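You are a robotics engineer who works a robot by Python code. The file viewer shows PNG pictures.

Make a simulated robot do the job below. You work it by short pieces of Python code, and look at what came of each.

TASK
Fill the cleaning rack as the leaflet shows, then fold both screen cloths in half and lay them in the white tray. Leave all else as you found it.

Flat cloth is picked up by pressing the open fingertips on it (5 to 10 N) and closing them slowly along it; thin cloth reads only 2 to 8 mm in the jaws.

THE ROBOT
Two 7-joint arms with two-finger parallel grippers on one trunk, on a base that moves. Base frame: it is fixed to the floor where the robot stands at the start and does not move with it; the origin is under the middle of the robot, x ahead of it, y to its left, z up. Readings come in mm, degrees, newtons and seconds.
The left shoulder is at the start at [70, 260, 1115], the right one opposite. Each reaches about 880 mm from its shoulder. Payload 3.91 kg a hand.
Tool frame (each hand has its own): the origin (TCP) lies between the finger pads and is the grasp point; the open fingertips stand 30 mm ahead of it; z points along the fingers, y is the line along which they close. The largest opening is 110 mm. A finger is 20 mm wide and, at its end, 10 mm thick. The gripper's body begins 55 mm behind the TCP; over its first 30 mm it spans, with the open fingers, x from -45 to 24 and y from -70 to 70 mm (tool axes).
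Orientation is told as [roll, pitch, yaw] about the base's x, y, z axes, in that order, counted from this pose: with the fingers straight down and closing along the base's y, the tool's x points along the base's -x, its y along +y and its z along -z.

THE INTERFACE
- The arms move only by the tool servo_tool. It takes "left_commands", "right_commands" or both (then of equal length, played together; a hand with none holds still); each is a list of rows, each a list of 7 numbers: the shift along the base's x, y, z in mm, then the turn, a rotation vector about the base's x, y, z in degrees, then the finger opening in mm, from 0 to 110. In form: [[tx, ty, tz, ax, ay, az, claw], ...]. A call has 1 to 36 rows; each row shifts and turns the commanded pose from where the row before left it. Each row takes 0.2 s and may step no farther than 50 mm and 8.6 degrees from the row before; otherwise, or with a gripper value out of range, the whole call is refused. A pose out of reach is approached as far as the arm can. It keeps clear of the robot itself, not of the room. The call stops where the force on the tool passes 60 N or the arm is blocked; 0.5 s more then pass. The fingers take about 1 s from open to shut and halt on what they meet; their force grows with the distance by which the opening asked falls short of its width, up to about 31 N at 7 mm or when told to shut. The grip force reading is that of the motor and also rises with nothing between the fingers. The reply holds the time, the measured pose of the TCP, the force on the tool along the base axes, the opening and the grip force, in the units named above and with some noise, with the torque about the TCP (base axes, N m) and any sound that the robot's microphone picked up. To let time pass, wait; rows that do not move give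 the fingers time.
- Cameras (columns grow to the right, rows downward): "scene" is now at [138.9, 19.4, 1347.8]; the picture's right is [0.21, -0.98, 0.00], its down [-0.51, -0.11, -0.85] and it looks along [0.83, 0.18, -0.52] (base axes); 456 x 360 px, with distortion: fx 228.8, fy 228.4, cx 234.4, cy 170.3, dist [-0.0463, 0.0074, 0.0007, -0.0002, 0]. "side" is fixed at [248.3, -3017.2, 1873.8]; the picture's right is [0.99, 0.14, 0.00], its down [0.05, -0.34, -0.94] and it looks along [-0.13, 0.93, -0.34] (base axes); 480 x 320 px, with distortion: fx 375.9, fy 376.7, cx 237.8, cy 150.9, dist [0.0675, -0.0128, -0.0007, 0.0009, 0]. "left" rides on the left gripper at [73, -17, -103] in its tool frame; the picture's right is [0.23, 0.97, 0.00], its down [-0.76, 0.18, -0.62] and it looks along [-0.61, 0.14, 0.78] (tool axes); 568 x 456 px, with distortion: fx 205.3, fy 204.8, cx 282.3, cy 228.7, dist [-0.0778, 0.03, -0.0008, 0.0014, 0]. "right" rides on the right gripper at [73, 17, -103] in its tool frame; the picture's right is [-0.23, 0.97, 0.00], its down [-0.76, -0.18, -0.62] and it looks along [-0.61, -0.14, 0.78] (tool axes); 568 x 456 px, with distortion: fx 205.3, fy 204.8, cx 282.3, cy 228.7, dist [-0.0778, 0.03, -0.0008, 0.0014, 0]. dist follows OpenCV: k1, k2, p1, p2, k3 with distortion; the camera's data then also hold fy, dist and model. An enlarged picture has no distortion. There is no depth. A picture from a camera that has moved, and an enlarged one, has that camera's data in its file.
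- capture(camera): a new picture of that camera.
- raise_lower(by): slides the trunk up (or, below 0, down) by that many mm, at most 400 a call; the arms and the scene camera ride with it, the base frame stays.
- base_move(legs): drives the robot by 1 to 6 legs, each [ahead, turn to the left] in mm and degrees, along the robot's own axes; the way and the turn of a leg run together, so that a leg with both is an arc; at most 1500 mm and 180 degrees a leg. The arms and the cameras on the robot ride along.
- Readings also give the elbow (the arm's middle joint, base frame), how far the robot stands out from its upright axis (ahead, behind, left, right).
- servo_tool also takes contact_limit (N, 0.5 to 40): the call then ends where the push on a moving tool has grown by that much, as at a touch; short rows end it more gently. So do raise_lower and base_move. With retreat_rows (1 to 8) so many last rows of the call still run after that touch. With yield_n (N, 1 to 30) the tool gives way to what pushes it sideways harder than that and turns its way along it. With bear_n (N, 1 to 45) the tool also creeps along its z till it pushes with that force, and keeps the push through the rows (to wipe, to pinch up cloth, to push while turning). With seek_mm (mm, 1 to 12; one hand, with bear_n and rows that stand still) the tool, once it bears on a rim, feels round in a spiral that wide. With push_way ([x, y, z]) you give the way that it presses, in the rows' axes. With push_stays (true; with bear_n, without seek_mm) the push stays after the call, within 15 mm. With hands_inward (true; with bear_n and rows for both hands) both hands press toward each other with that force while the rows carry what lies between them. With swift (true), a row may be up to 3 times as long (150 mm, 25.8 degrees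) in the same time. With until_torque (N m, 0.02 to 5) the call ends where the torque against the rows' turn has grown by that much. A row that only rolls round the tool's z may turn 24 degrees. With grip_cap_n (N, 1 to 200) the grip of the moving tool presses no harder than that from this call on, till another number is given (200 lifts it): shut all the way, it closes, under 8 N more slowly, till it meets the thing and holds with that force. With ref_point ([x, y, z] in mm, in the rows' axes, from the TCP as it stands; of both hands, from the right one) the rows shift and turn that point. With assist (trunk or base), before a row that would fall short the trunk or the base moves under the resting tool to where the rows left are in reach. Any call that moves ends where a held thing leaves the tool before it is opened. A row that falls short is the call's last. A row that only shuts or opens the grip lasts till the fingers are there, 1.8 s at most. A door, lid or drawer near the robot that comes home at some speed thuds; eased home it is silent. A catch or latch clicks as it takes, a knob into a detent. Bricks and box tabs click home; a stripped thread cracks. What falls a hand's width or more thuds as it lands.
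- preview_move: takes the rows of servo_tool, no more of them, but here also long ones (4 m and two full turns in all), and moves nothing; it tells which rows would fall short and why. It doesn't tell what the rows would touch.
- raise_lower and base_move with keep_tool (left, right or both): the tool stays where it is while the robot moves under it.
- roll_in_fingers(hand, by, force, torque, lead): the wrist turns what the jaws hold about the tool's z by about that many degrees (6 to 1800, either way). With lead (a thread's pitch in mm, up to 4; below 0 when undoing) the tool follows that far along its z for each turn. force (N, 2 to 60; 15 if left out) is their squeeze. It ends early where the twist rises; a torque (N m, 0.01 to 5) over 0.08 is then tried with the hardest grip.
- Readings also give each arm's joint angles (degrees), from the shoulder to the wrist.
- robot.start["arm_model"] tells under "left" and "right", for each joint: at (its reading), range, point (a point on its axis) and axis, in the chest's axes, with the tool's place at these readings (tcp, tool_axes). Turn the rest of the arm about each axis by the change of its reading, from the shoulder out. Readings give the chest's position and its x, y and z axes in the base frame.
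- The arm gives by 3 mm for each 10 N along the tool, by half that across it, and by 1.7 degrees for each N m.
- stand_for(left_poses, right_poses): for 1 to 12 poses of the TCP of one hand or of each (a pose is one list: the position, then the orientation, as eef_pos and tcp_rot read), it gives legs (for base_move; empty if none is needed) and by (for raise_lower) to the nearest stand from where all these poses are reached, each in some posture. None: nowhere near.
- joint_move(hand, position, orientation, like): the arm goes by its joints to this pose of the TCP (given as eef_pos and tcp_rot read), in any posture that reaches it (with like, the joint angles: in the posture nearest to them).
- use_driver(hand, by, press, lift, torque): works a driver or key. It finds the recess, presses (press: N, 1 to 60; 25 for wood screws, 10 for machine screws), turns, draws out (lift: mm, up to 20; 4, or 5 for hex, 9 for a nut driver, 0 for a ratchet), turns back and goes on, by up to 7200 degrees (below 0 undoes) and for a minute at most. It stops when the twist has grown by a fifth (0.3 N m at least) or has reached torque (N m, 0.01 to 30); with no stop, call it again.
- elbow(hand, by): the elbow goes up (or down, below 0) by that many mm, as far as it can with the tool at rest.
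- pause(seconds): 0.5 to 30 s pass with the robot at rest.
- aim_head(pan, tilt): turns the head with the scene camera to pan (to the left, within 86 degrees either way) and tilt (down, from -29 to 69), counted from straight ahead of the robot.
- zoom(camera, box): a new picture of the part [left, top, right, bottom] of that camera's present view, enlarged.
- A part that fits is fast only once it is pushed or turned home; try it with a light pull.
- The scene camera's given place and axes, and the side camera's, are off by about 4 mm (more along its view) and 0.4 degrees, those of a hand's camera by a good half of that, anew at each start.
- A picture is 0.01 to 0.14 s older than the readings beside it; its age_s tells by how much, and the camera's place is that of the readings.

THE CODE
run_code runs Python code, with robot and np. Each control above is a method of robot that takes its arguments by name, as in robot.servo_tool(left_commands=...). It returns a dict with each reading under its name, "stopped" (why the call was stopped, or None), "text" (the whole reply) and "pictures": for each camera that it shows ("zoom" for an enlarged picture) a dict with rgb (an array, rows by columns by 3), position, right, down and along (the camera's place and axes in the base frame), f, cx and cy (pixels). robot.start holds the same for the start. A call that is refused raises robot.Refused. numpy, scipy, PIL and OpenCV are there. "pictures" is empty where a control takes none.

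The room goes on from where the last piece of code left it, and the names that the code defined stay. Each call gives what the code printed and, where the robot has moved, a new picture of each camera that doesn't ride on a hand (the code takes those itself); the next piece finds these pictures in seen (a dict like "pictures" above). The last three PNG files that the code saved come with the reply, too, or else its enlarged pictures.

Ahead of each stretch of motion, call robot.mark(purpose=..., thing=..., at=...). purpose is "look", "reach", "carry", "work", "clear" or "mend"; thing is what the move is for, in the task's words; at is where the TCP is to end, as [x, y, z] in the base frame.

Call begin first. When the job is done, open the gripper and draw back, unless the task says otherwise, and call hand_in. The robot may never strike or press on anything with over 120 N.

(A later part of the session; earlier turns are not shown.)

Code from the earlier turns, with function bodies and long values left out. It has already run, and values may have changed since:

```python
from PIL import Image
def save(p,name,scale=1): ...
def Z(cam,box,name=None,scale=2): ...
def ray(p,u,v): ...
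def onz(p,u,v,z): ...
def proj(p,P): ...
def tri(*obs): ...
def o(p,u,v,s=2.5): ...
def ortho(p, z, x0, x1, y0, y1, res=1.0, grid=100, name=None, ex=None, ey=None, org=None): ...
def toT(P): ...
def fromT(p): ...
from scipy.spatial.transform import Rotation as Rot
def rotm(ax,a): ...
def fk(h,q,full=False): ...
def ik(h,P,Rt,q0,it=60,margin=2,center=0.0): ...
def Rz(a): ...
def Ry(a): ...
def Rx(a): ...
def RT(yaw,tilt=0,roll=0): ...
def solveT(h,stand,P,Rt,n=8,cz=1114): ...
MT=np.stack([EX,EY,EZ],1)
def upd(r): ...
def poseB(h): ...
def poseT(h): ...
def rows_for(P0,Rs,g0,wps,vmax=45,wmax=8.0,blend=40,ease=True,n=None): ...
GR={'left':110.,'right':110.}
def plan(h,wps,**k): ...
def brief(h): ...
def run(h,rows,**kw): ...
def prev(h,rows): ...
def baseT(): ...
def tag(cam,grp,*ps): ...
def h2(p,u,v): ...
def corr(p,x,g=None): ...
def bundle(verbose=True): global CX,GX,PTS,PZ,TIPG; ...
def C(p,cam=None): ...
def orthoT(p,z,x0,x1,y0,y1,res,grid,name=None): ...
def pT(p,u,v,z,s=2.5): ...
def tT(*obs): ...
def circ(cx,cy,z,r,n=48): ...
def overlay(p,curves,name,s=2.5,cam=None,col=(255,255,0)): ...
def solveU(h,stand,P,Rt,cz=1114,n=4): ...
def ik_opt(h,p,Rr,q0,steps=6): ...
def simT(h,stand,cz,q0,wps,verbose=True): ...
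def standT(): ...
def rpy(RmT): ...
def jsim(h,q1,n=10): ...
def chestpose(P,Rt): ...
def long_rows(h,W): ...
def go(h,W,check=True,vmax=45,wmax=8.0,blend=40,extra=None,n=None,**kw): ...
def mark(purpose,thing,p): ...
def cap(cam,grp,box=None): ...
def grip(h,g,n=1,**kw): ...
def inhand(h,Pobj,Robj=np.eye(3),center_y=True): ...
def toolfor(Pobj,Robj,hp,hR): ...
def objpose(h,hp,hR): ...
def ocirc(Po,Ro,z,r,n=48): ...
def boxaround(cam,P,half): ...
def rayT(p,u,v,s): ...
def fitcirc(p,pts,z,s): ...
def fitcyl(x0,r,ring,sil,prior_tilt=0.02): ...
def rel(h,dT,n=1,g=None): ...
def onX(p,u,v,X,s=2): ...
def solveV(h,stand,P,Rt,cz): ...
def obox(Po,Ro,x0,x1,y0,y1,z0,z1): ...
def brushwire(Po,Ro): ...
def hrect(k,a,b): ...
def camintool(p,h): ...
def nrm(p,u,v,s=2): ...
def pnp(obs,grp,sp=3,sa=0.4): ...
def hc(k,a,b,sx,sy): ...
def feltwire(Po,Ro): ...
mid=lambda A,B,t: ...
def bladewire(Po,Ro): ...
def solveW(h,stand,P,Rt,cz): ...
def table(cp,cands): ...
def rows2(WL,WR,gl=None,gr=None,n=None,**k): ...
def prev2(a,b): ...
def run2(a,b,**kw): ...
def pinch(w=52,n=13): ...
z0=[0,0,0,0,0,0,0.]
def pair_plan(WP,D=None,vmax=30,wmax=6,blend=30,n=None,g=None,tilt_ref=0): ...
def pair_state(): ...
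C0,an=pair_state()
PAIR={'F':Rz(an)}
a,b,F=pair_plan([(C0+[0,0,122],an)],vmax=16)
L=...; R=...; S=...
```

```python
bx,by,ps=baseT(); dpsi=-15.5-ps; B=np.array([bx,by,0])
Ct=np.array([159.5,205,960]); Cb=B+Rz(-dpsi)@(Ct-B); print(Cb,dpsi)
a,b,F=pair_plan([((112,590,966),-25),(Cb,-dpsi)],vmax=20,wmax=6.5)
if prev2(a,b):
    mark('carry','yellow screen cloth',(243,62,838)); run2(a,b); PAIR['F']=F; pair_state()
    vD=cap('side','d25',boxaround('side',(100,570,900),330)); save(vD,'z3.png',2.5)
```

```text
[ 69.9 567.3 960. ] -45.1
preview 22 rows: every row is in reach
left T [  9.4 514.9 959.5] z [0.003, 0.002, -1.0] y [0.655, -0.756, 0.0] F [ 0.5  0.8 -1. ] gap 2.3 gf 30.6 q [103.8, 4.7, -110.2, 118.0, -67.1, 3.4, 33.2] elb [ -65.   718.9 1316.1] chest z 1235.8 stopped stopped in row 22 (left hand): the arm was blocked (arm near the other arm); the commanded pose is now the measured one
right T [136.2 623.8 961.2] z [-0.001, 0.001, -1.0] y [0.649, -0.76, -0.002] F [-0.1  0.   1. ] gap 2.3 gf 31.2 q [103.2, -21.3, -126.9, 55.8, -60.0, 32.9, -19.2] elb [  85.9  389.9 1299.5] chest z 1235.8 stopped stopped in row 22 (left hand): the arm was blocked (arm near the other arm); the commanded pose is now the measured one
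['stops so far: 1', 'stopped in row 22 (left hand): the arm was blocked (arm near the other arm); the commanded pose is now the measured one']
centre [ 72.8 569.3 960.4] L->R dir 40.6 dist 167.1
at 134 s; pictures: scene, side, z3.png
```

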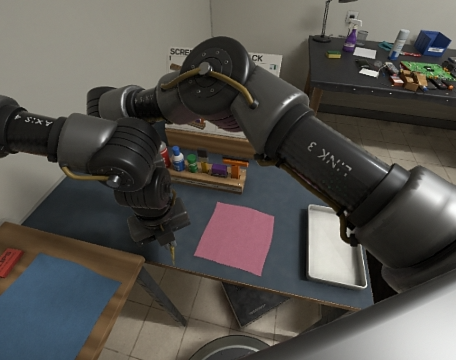

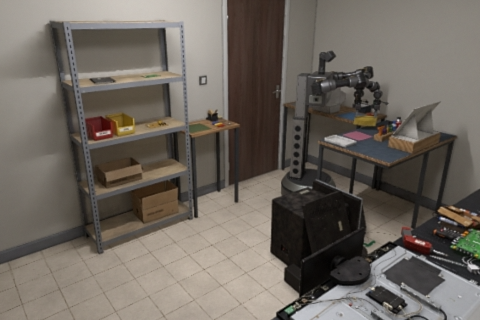

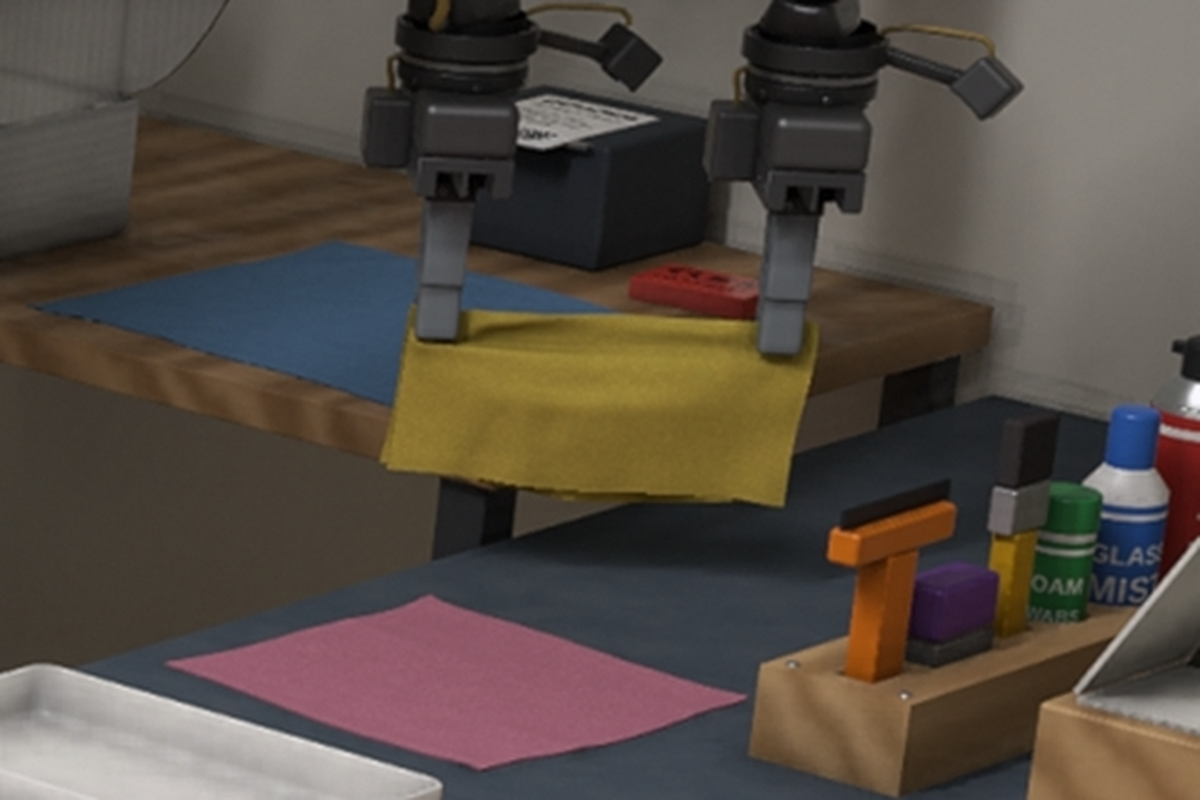

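```python
r=upd(robot.base_move(legs=[[0,-45]])); print(r['stopped'],baseT()); brief('left'); brief('right')
C0,an=pair_state(); PAIR['F']=Rz(an)
WP=[((159.5,175,935),0),((159.5,140,908),0),((159.5,100,868),0),((159.5,62,840),0)]
a,b,F=pair_plan(WP,vmax=14,wmax=3); prev2(a,b)
S=cap('scene','s26'); save(S,'z1.png',2.5)
vD=cap('side','d26',boxaround('side',(160,150,880),280)); save(vD,'z3.png',2.5)
```

```text
None (np.float64(-316.88339354465955), np.float64(276.59740580059747), np.float64(-15.699999999999996))
left T [ 83.1 215.3 959.2] z [0.003, -0.002, -1.0] y [-0.068, -0.998, 0.002] F [0.1 0.3 0.1] gap 2.3 gf 31.4 q [113.2, 0.1, -123.2, 118.8, -50.8, 5.8, 35.5] elb [ 156.5  387.7 1371.5] chest z 1236.0 stopped None
right T [248.9 201.4 961.3] z [-0.002, 0.002, -1.0] y [-0.077, -0.997, -0.002] F [-1.6 -0.5  0.1] gap 2.3 gf 31.2 q [103.2, -21.2, -126.9, 55.9, -60.0, 32.7, -19.3] elb [  45.8   68.  1298.7] chest z 1236.0 stopped None
centre [166.  208.3 960.2] L->R dir -4.8 dist 166.3
preview 15 rows: every row is in reach
at 137 s; pictures: scene, side, z1.png, z3.png
```

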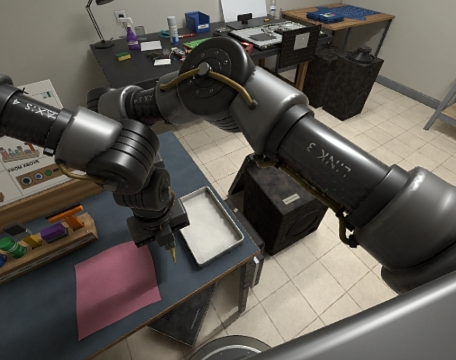

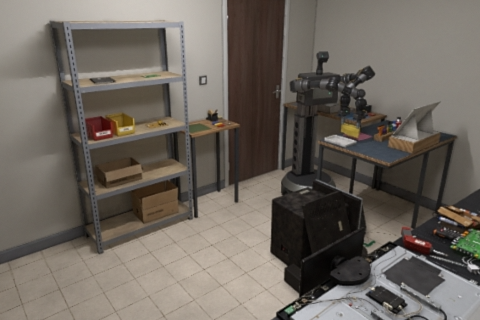

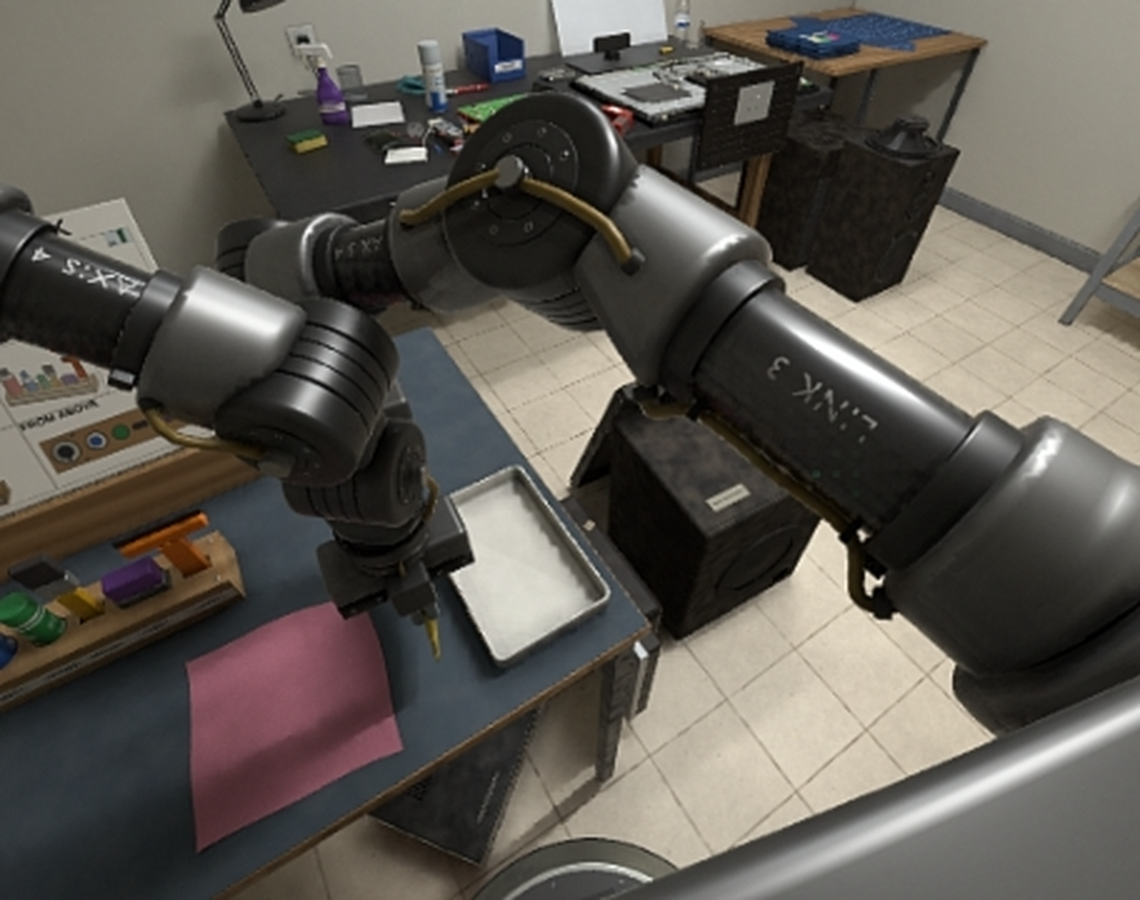

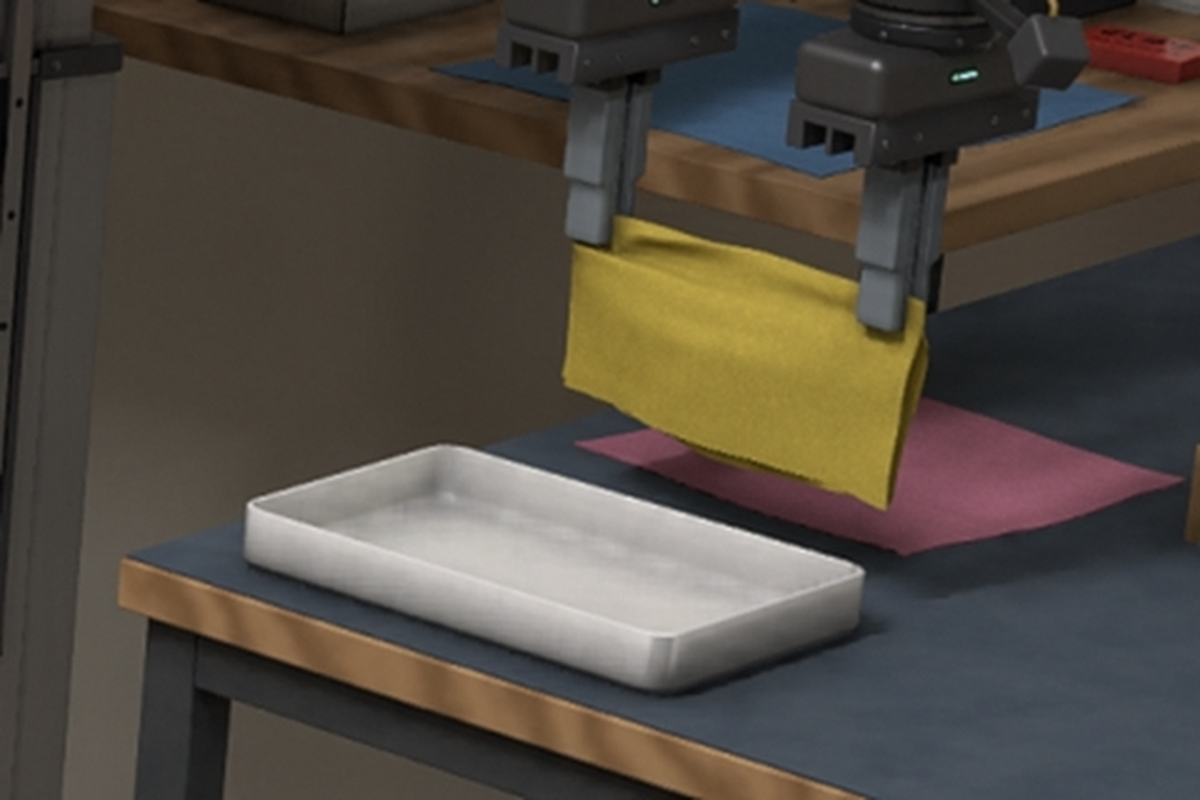

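```python
WP=[((162,196,934),-1.5),((159.5,160,928),0),((159.5,120,905),0),((159.5,90,875),0),((159.5,62,840),0)]
a,b,F=pair_plan(WP,vmax=13,wmax=3,blend=24)
if prev2(a,b):
    run2(a,b); PAIR['F']=F; pair_state()
    L=cap('left','l27'); R=cap('right','r27'); Image.fromarray(np.hstack([L['rgb'],R['rgb']]).astype(np.uint8)).save('z1.png')
    S=cap('scene','s27',[150,165,280,280]); save(S,'z2.png',2.5)
    vD=cap('side','d27',boxaround('side',(160,100,840),250)); save(vD,'z3.png',2.5)
```

```text
preview 16 rows: every row is in reach
left T [ 76.3  60.9 838.4] z [0.002, 0.005, -1.0] y [0.01, -1.0, -0.005] F [ 1.1 -0.6  0.6] gap 2.3 gf 31.0 q [88.4, -19.5, -118.4, 76.2, -62.8, 5.0, 23.5] elb [ 115.3  269.7 1211.1] chest z 1234.7 stopped None
right T [243.5  61.3 840.9] z [-0.002, -0.0, -1.0] y [0.002, -1.0, 0.0] F [-0.1 -1.1  0.8] gap 2.3 gf 30.7 q [90.2, -4.8, -127.9, 59.8, -56.2, 18.3, -35.7] elb [  55.   -38.7 1214.2] chest z 1234.7 stopped None
['stops so far: 1']
centre [159.9  61.1 839.6] L->R dir 0.2 dist 167.2
at 141 s; pictures: scene, side, z1.png, z2.png, z3.png
```

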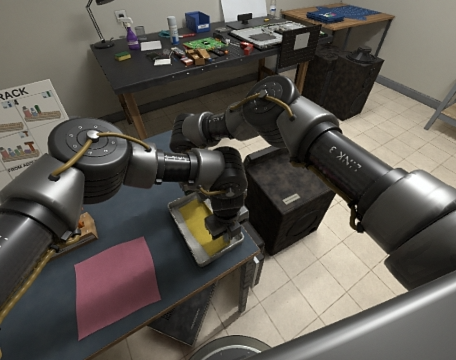

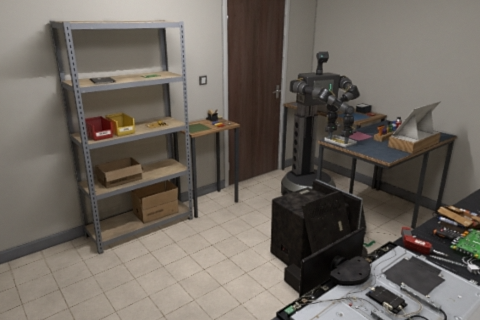

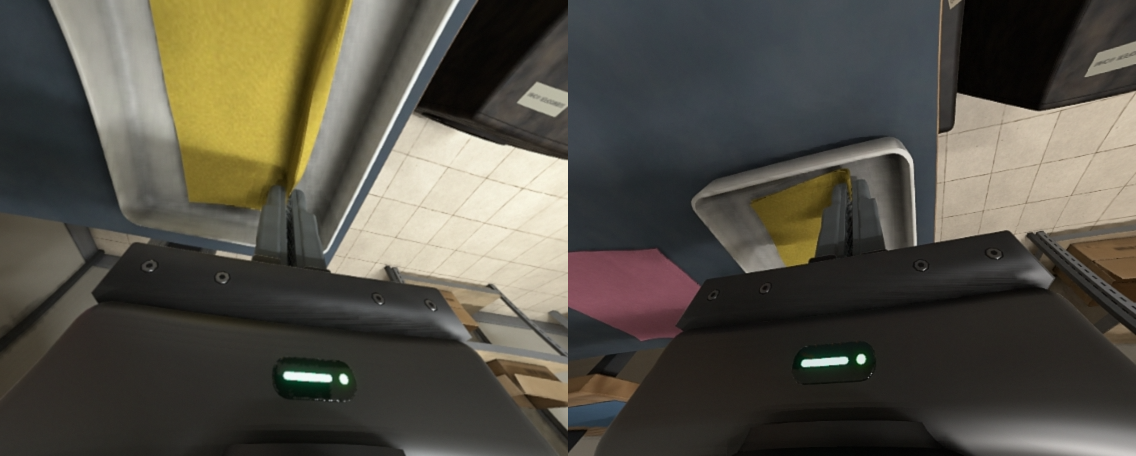

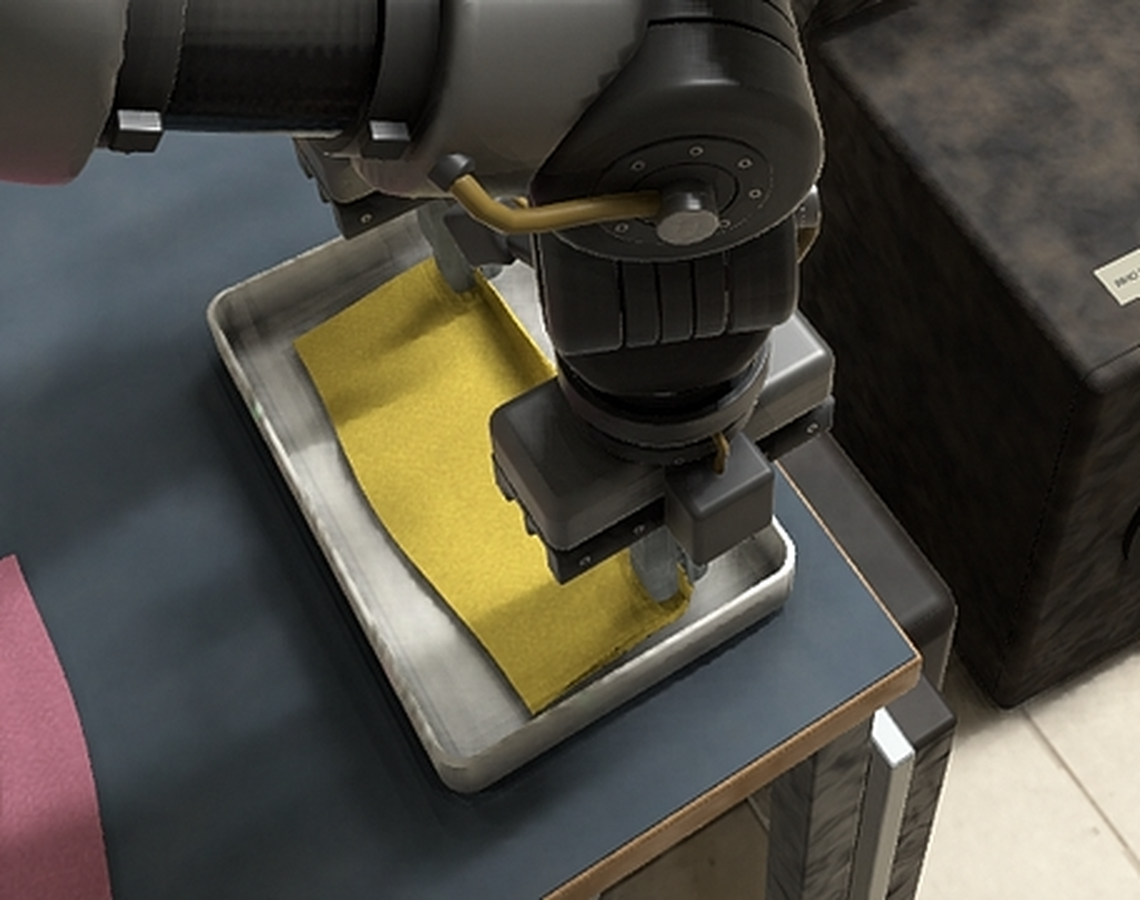

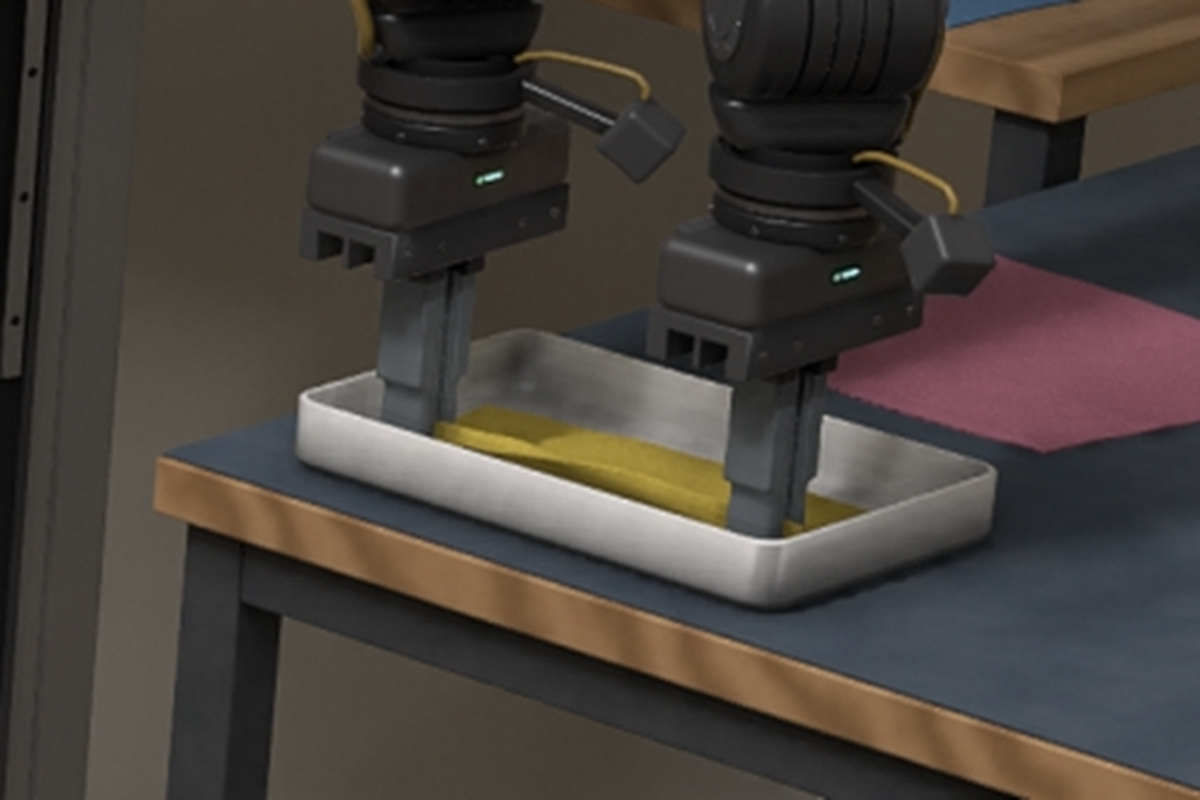

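```python
def release_rows(h):
    return rel(h,(0,-2,2),1,10)+rel(h,(0,-3,2),1,20)+rel(h,(0,-2,3),1,26)+rel(h,(0,0,6),1,26)+rel(h,(0,2,17),1,28)+rel(h,(0,6,25),1,30)
mark('clear','yellow screen cloth',poseT('right')[0]+[0,1,55])
run2(release_rows('left'),release_rows('right'))
L=cap('left','l28'); R=cap('right','r28'); Image.fromarray(np.hstack([L['rgb'],R['rgb']]).astype(np.uint8)).save('z1.png')
vD=cap('side','d28',boxaround('side',(160,100,840),250)); save(vD,'z3.png',2.5)
PC=np.array([135.3,377.5,0]); PA=-94.8
C0,an=pair_state(); PAIR['F']=Rz(an)
a,b,F=pair_plan([((150,200,915),-35),((137,350,890),-88),(PC+[0,0,842],PA)],vmax=30,wmax=6.5); prev2(a,b)
a,b,F=pair_plan([((150,200,915),-35),((137,350,890),-88),(PC+[0,0,829],PA),(PC+[0,0,955],PA)],vmax=30,wmax=6.5); prev2(a,b)
```

```text
left T [ 76.8  63.  895.6] z [0.003, 0.002, -1.0] y [0.017, -1.0, -0.002] F [-0.1  0.6  0.4] gap 29.5 gf 0.0 q [94.3, -17.5, -112.9, 82.0, -66.8, 7.2, 26.8] elb [ 120.   274.9 1250.5] chest z 1234.7 stopped None
right T [243.9  61.8 895.2] z [-0.002, 0.003, -1.0] y [0.007, -1.0, -0.003] F [ 0.2  0.8 -0.7] gap 30.5 gf 0.1 q [96.2, -2.9, -124.7, 65.5, -59.8, 19.7, -34.3] elb [  50.9  -49.7 1260.6] chest z 1234.7 stopped None
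['stops so far: 1']
centre [160.3  62.4 895.4] L->R dir -0.4 dist 167.0
preview 17 rows: every row is in reach
preview 20 rows: every row is in reach
at 143 s; pictures: scene, side, z1.png, z3.png
```

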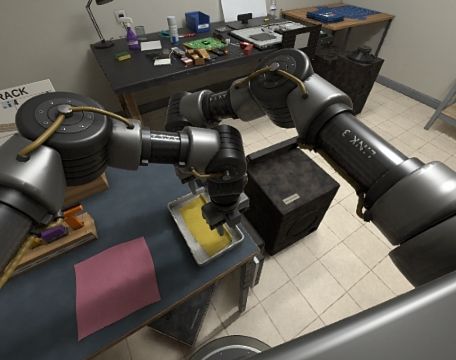

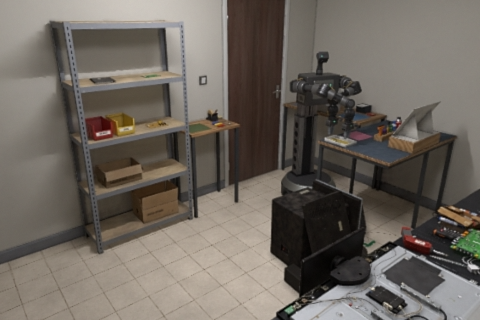

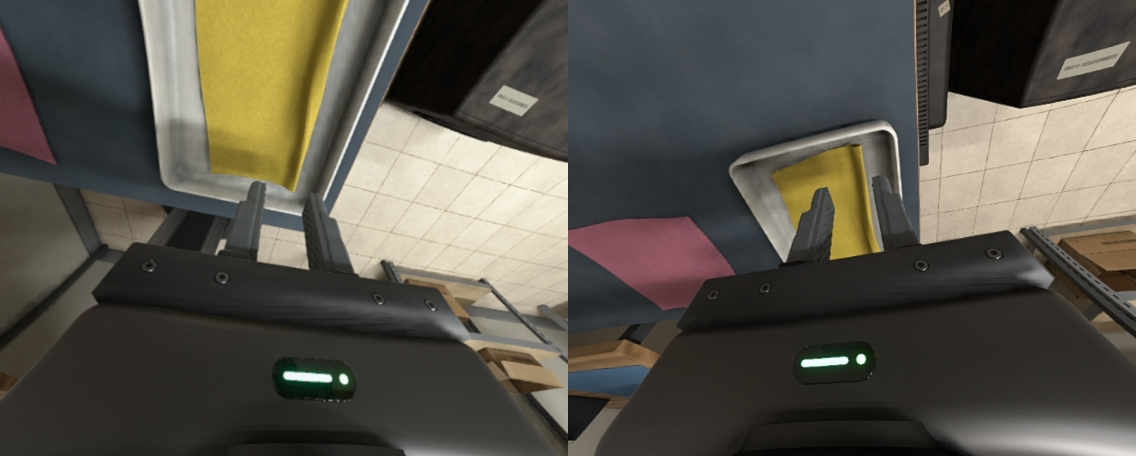

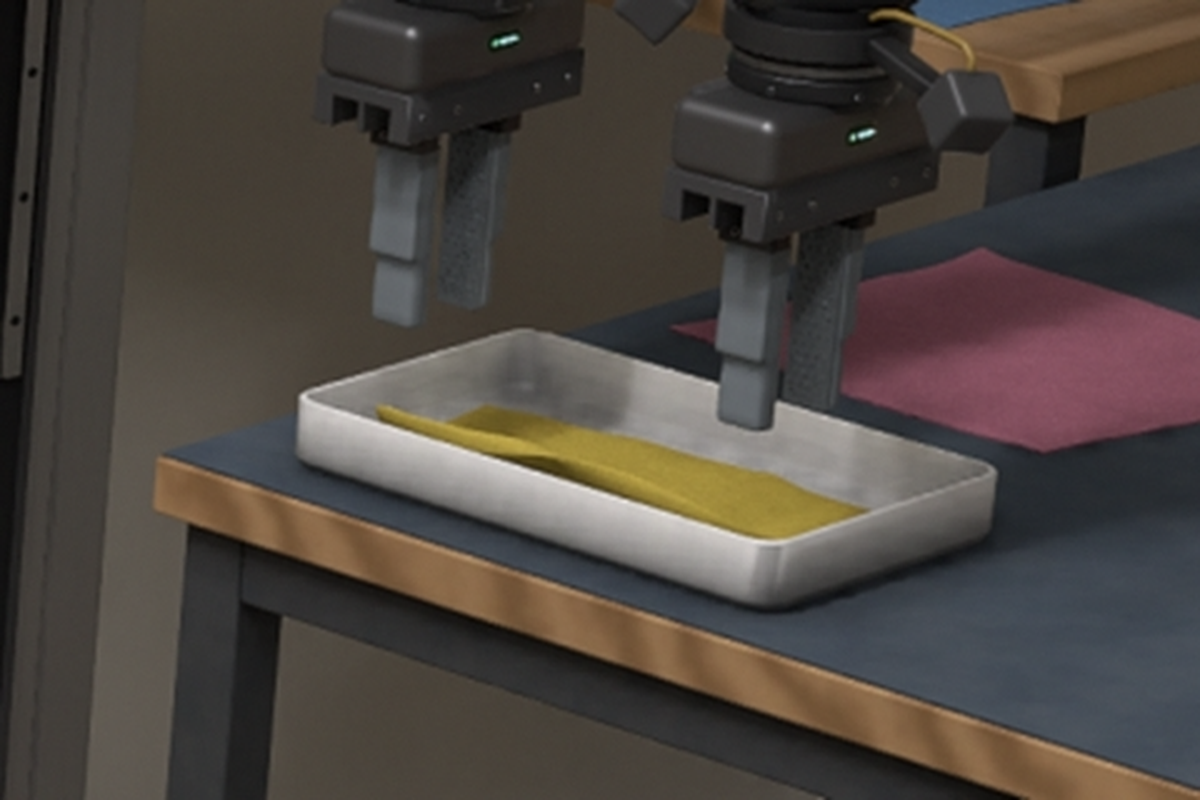

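```python
lZ=cap('left','l28',[150,0,400,200]); rZ=cap('right','r28',[170,110,350,255]); S=cap('scene','s28',[160,180,255,270])
save(lZ,'z1.png',2); save(rZ,'z2.png',2); save(S,'z3.png',2.5)
```

```text
at 143 s; pictures: z1.png, z2.png, z3.png
```

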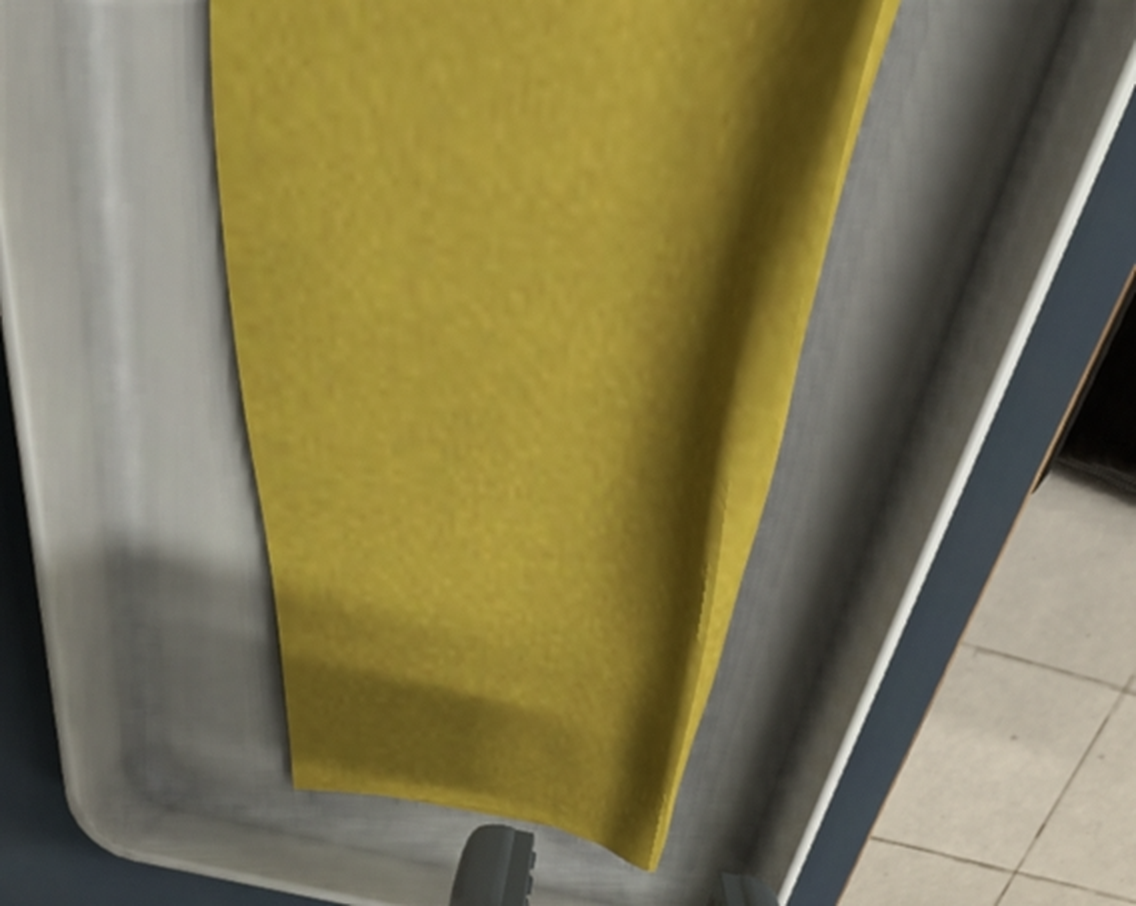

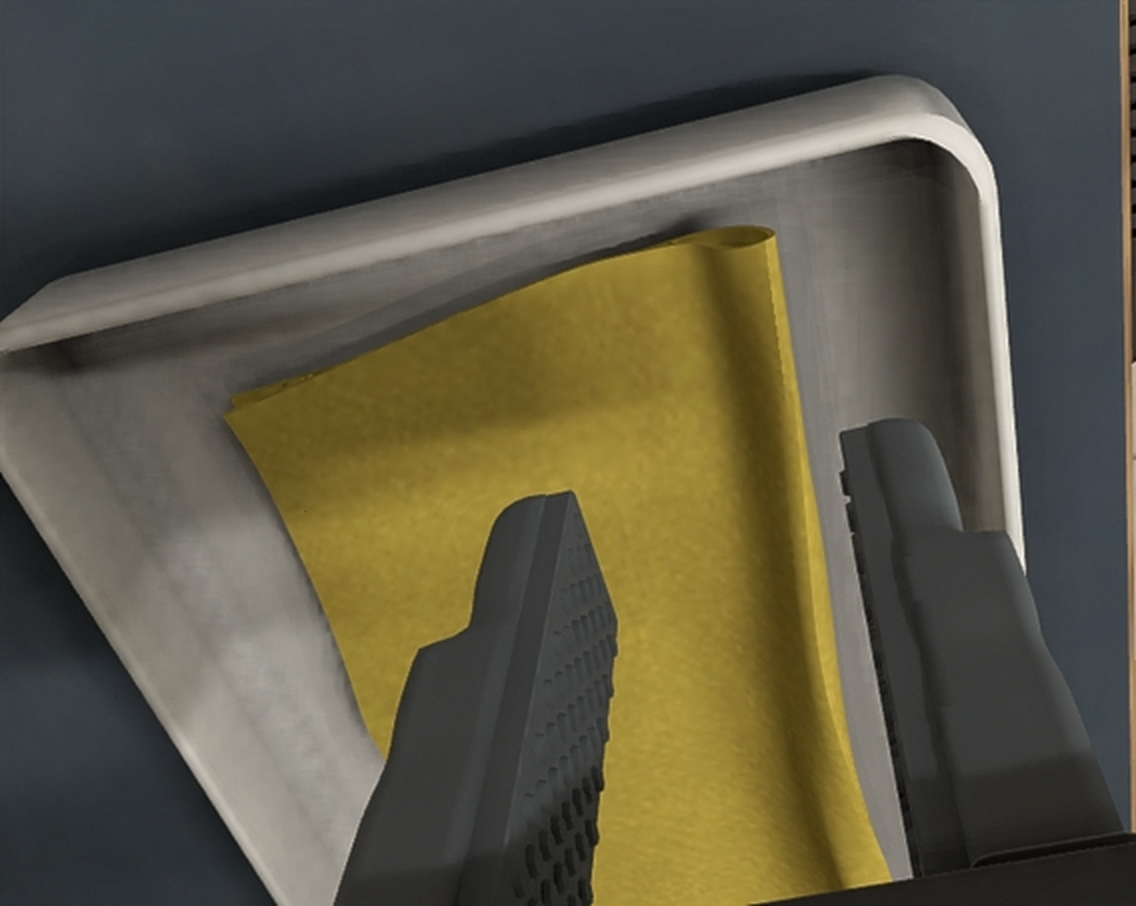

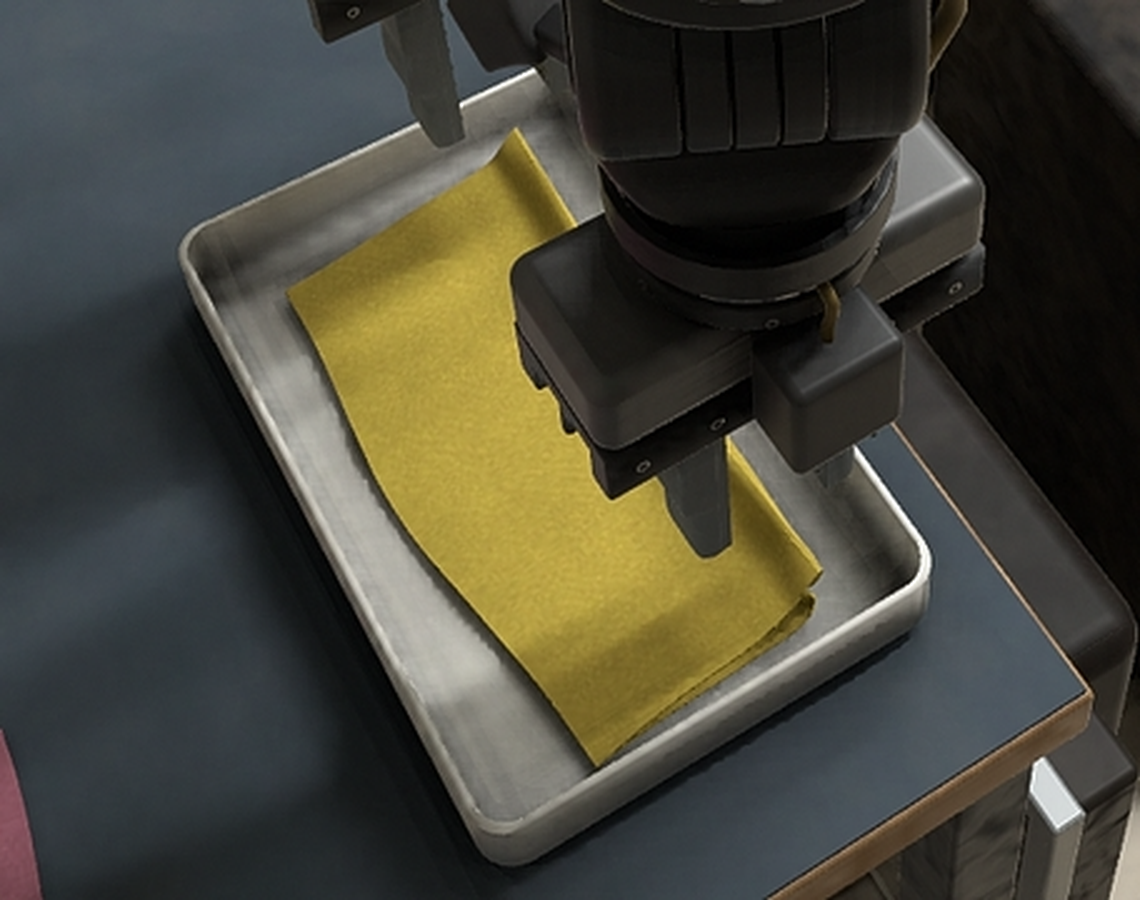

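```python
print('crease near',tT(h2(lZ,652,871),o(S,823,571),o(vD,378,407)))
print('crease far',tT(h2(rZ,770,233),o(S,517,127)))
print('corner near',tT(h2(lZ,294,788),o(S,597,768)))
print('corner far',tT(h2(rZ,225,414),o(S,287,293)))
```

```text
crease near (array([ 63.4,  51.1, 825.5]), [2.2, 0.9, 1.7])
crease far (array([263.3,  52.2, 820.3]), [0.2, 0.2])
corner near (array([ 53.8, 132.3, 807.4]), [1.8, 1.8])
corner far (array([251.5, 145.3, 807.6]), [0.0, 0.0])
at 143 s; pictures: none, as the robot has not moved
```

```python
C0,an=pair_state(); PAIR['F']=Rz(an)
WP=[((162,55,860),0),((162,48,849),0),((162,44,838.5),0)]
a,b,F=pair_plan(WP,vmax=10,wmax=3,blend=10)
for rows in (a,b):
    for i,r_ in enumerate(rows): r_[6]=float(max(4,30-9*(i+1)))
a+= [[0,0,0,0,0,0,4.]]*2; b+=[[0,0,0,0,0,0,4.]]*2
if prev2(a,b):
    mark('work','yellow screen cloth (press the crease flat)',(245,44,838.5))
    run2(a,b,contact_limit=6)
    lZ=cap('left','l29',[150,0,400,200]); rZ=cap('right','r29',[170,110,350,255]); Image.fromarray(np.hstack([lZ['rgb'],rZ['rgb']]).astype(np.uint8)).save('z1.png')
```

```text
centre [160.3  62.4 895.4] L->R dir -0.4 dist 167.0
preview 10 rows: every row is in reach
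left T [ 76.7  43.5 837.2] z [0.002, 0.005, -1.0] y [0.024, -1.0, -0.005] F [-0.1  0.5  3.3] gap 3.5 gf 0.3 q [87.4, -22.1, -118.3, 70.4, -63.6, 6.6, 21.6] elb [  99.   253.9 1205.4] chest z 1234.7 stopped None
right T [244.6  46.  839.1] z [-0.002, 0.002, -1.0] y [0.017, -1.0, -0.002] F [-0.2  0.6  0.5] gap 5.1 gf 0.0 q [90.0, -3.3, -128.1, 59.4, -56.1, 18.5, -38.3] elb [  51.9  -49.5 1215.4] chest z 1234.7 stopped None
['stops so far: 1']
at 146 s; pictures: scene, side, z1.png
```

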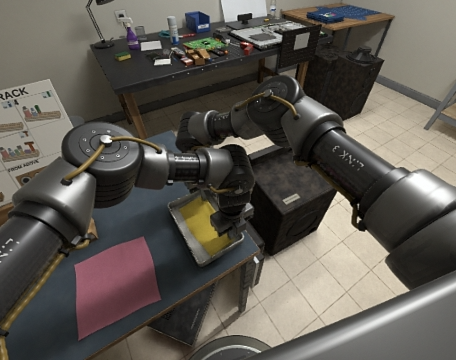

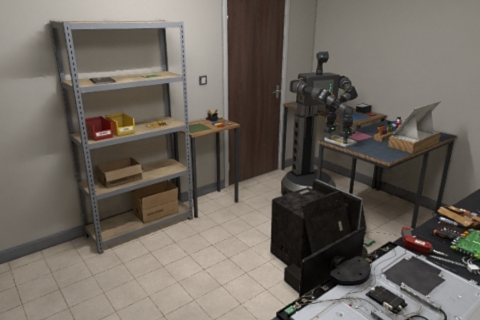

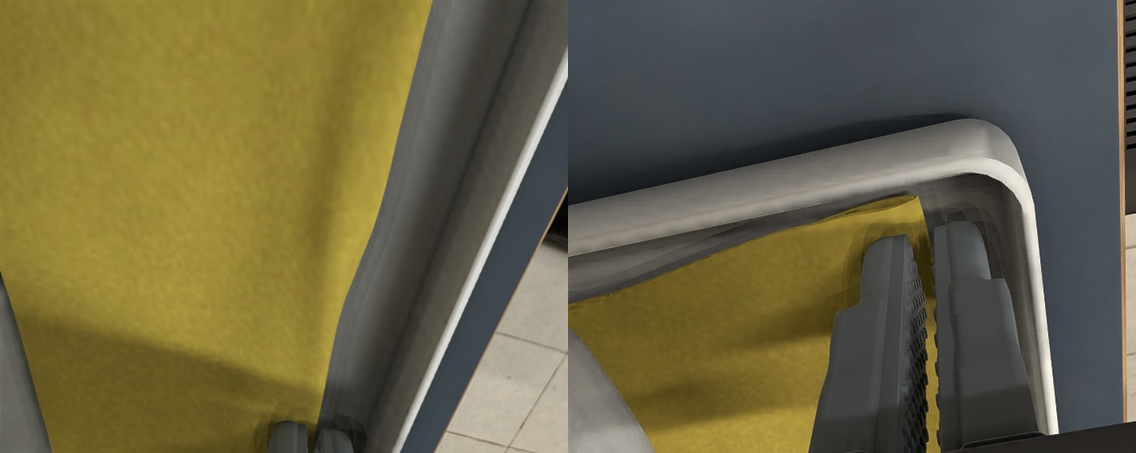

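```python
C0,an=pair_state(); PAIR['F']=Rz(an)
PC=np.array([135.2,377.5,0]); PA=-94.8
a,b,F=pair_plan([(C0+[0,6,58],an),((150,200,915),-35),((137,350,885),-88),(PC+[0,0,842],PA)],vmax=28,wmax=6.5,blend=24)
for h,rows,sg in (('left',a,-1),('right',b,1)):
    P,Rm=poseB(h); n=len(rows)
    for r_ in rows: P=P+r_[:3]; Rm=Rot.from_rotvec(np.radians(r_[3:6])).as_matrix()@Rm
    dP=fromT(PC+[0,0,842]+Rz(PA)@[sg*84,0,0])-P; dR=np.degrees(Rot.from_matrix(MT@RT(PA+180)@Rm.T).as_rotvec())
    for i,r_ in enumerate(rows):
        r_[6]=float(np.interp(i,[2,n-4],[4,52]))
        if i>=n-4:
            for k in range(3): r_[k]+=float(dP[k]/4); r_[3+k]+=float(dR[k]/4)
if prev2(a,b):
    mark('reach','pink screen cloth',PC+[0,0,831]+Rz(PA)@[84,0,0]); run2(a,b); pair_state()
    L=cap('left','l30'); R=cap('right','r30'); Image.fromarray(np.hstack([L['rgb'],R['rgb']]).astype(np.uint8)).save('z1.png')
    S=cap('scene','s30'); save(S,'z2.png',2.5)
    vD=cap('side','d30',boxaround('side',(150,220,840),330)); save(vD,'z3.png',2.5)
```

```text
centre [160.7  44.7 838.2] L->R dir 0.9 dist 167.9
preview 19 rows: every row is in reach
left T [140.5 459.6 843.4] z [-0.002, -0.003, -1.0] y [-0.997, 0.08, 0.002] F [ 1.3 -0.7  0.4] gap 52.4 gf 0.1 q [91.3, 43.6, -124.6, 122.3, -59.9, -16.3, -95.1] elb [ 163.3  664.5 1227.6] chest z 1237.9 stopped None
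right T [127.5 293.8 841.6] z [-0.0, -0.003, -1.0] y [-0.996, 0.087, -0.0] F [ 0.1 -0.7 -0.9] gap 51.8 gf 0.1 q [82.2, -23.3, -110.0, 67.3, -71.8, -0.3, 81.1] elb [  46.1   85.3 1179.4] chest z 1237.9 stopped None
['stops so far: 1']
centre [134.  376.7 842.5] L->R dir -94.5 dist 166.3
at 151 s; pictures: scene, side, z1.png, z2.png, z3.png
```

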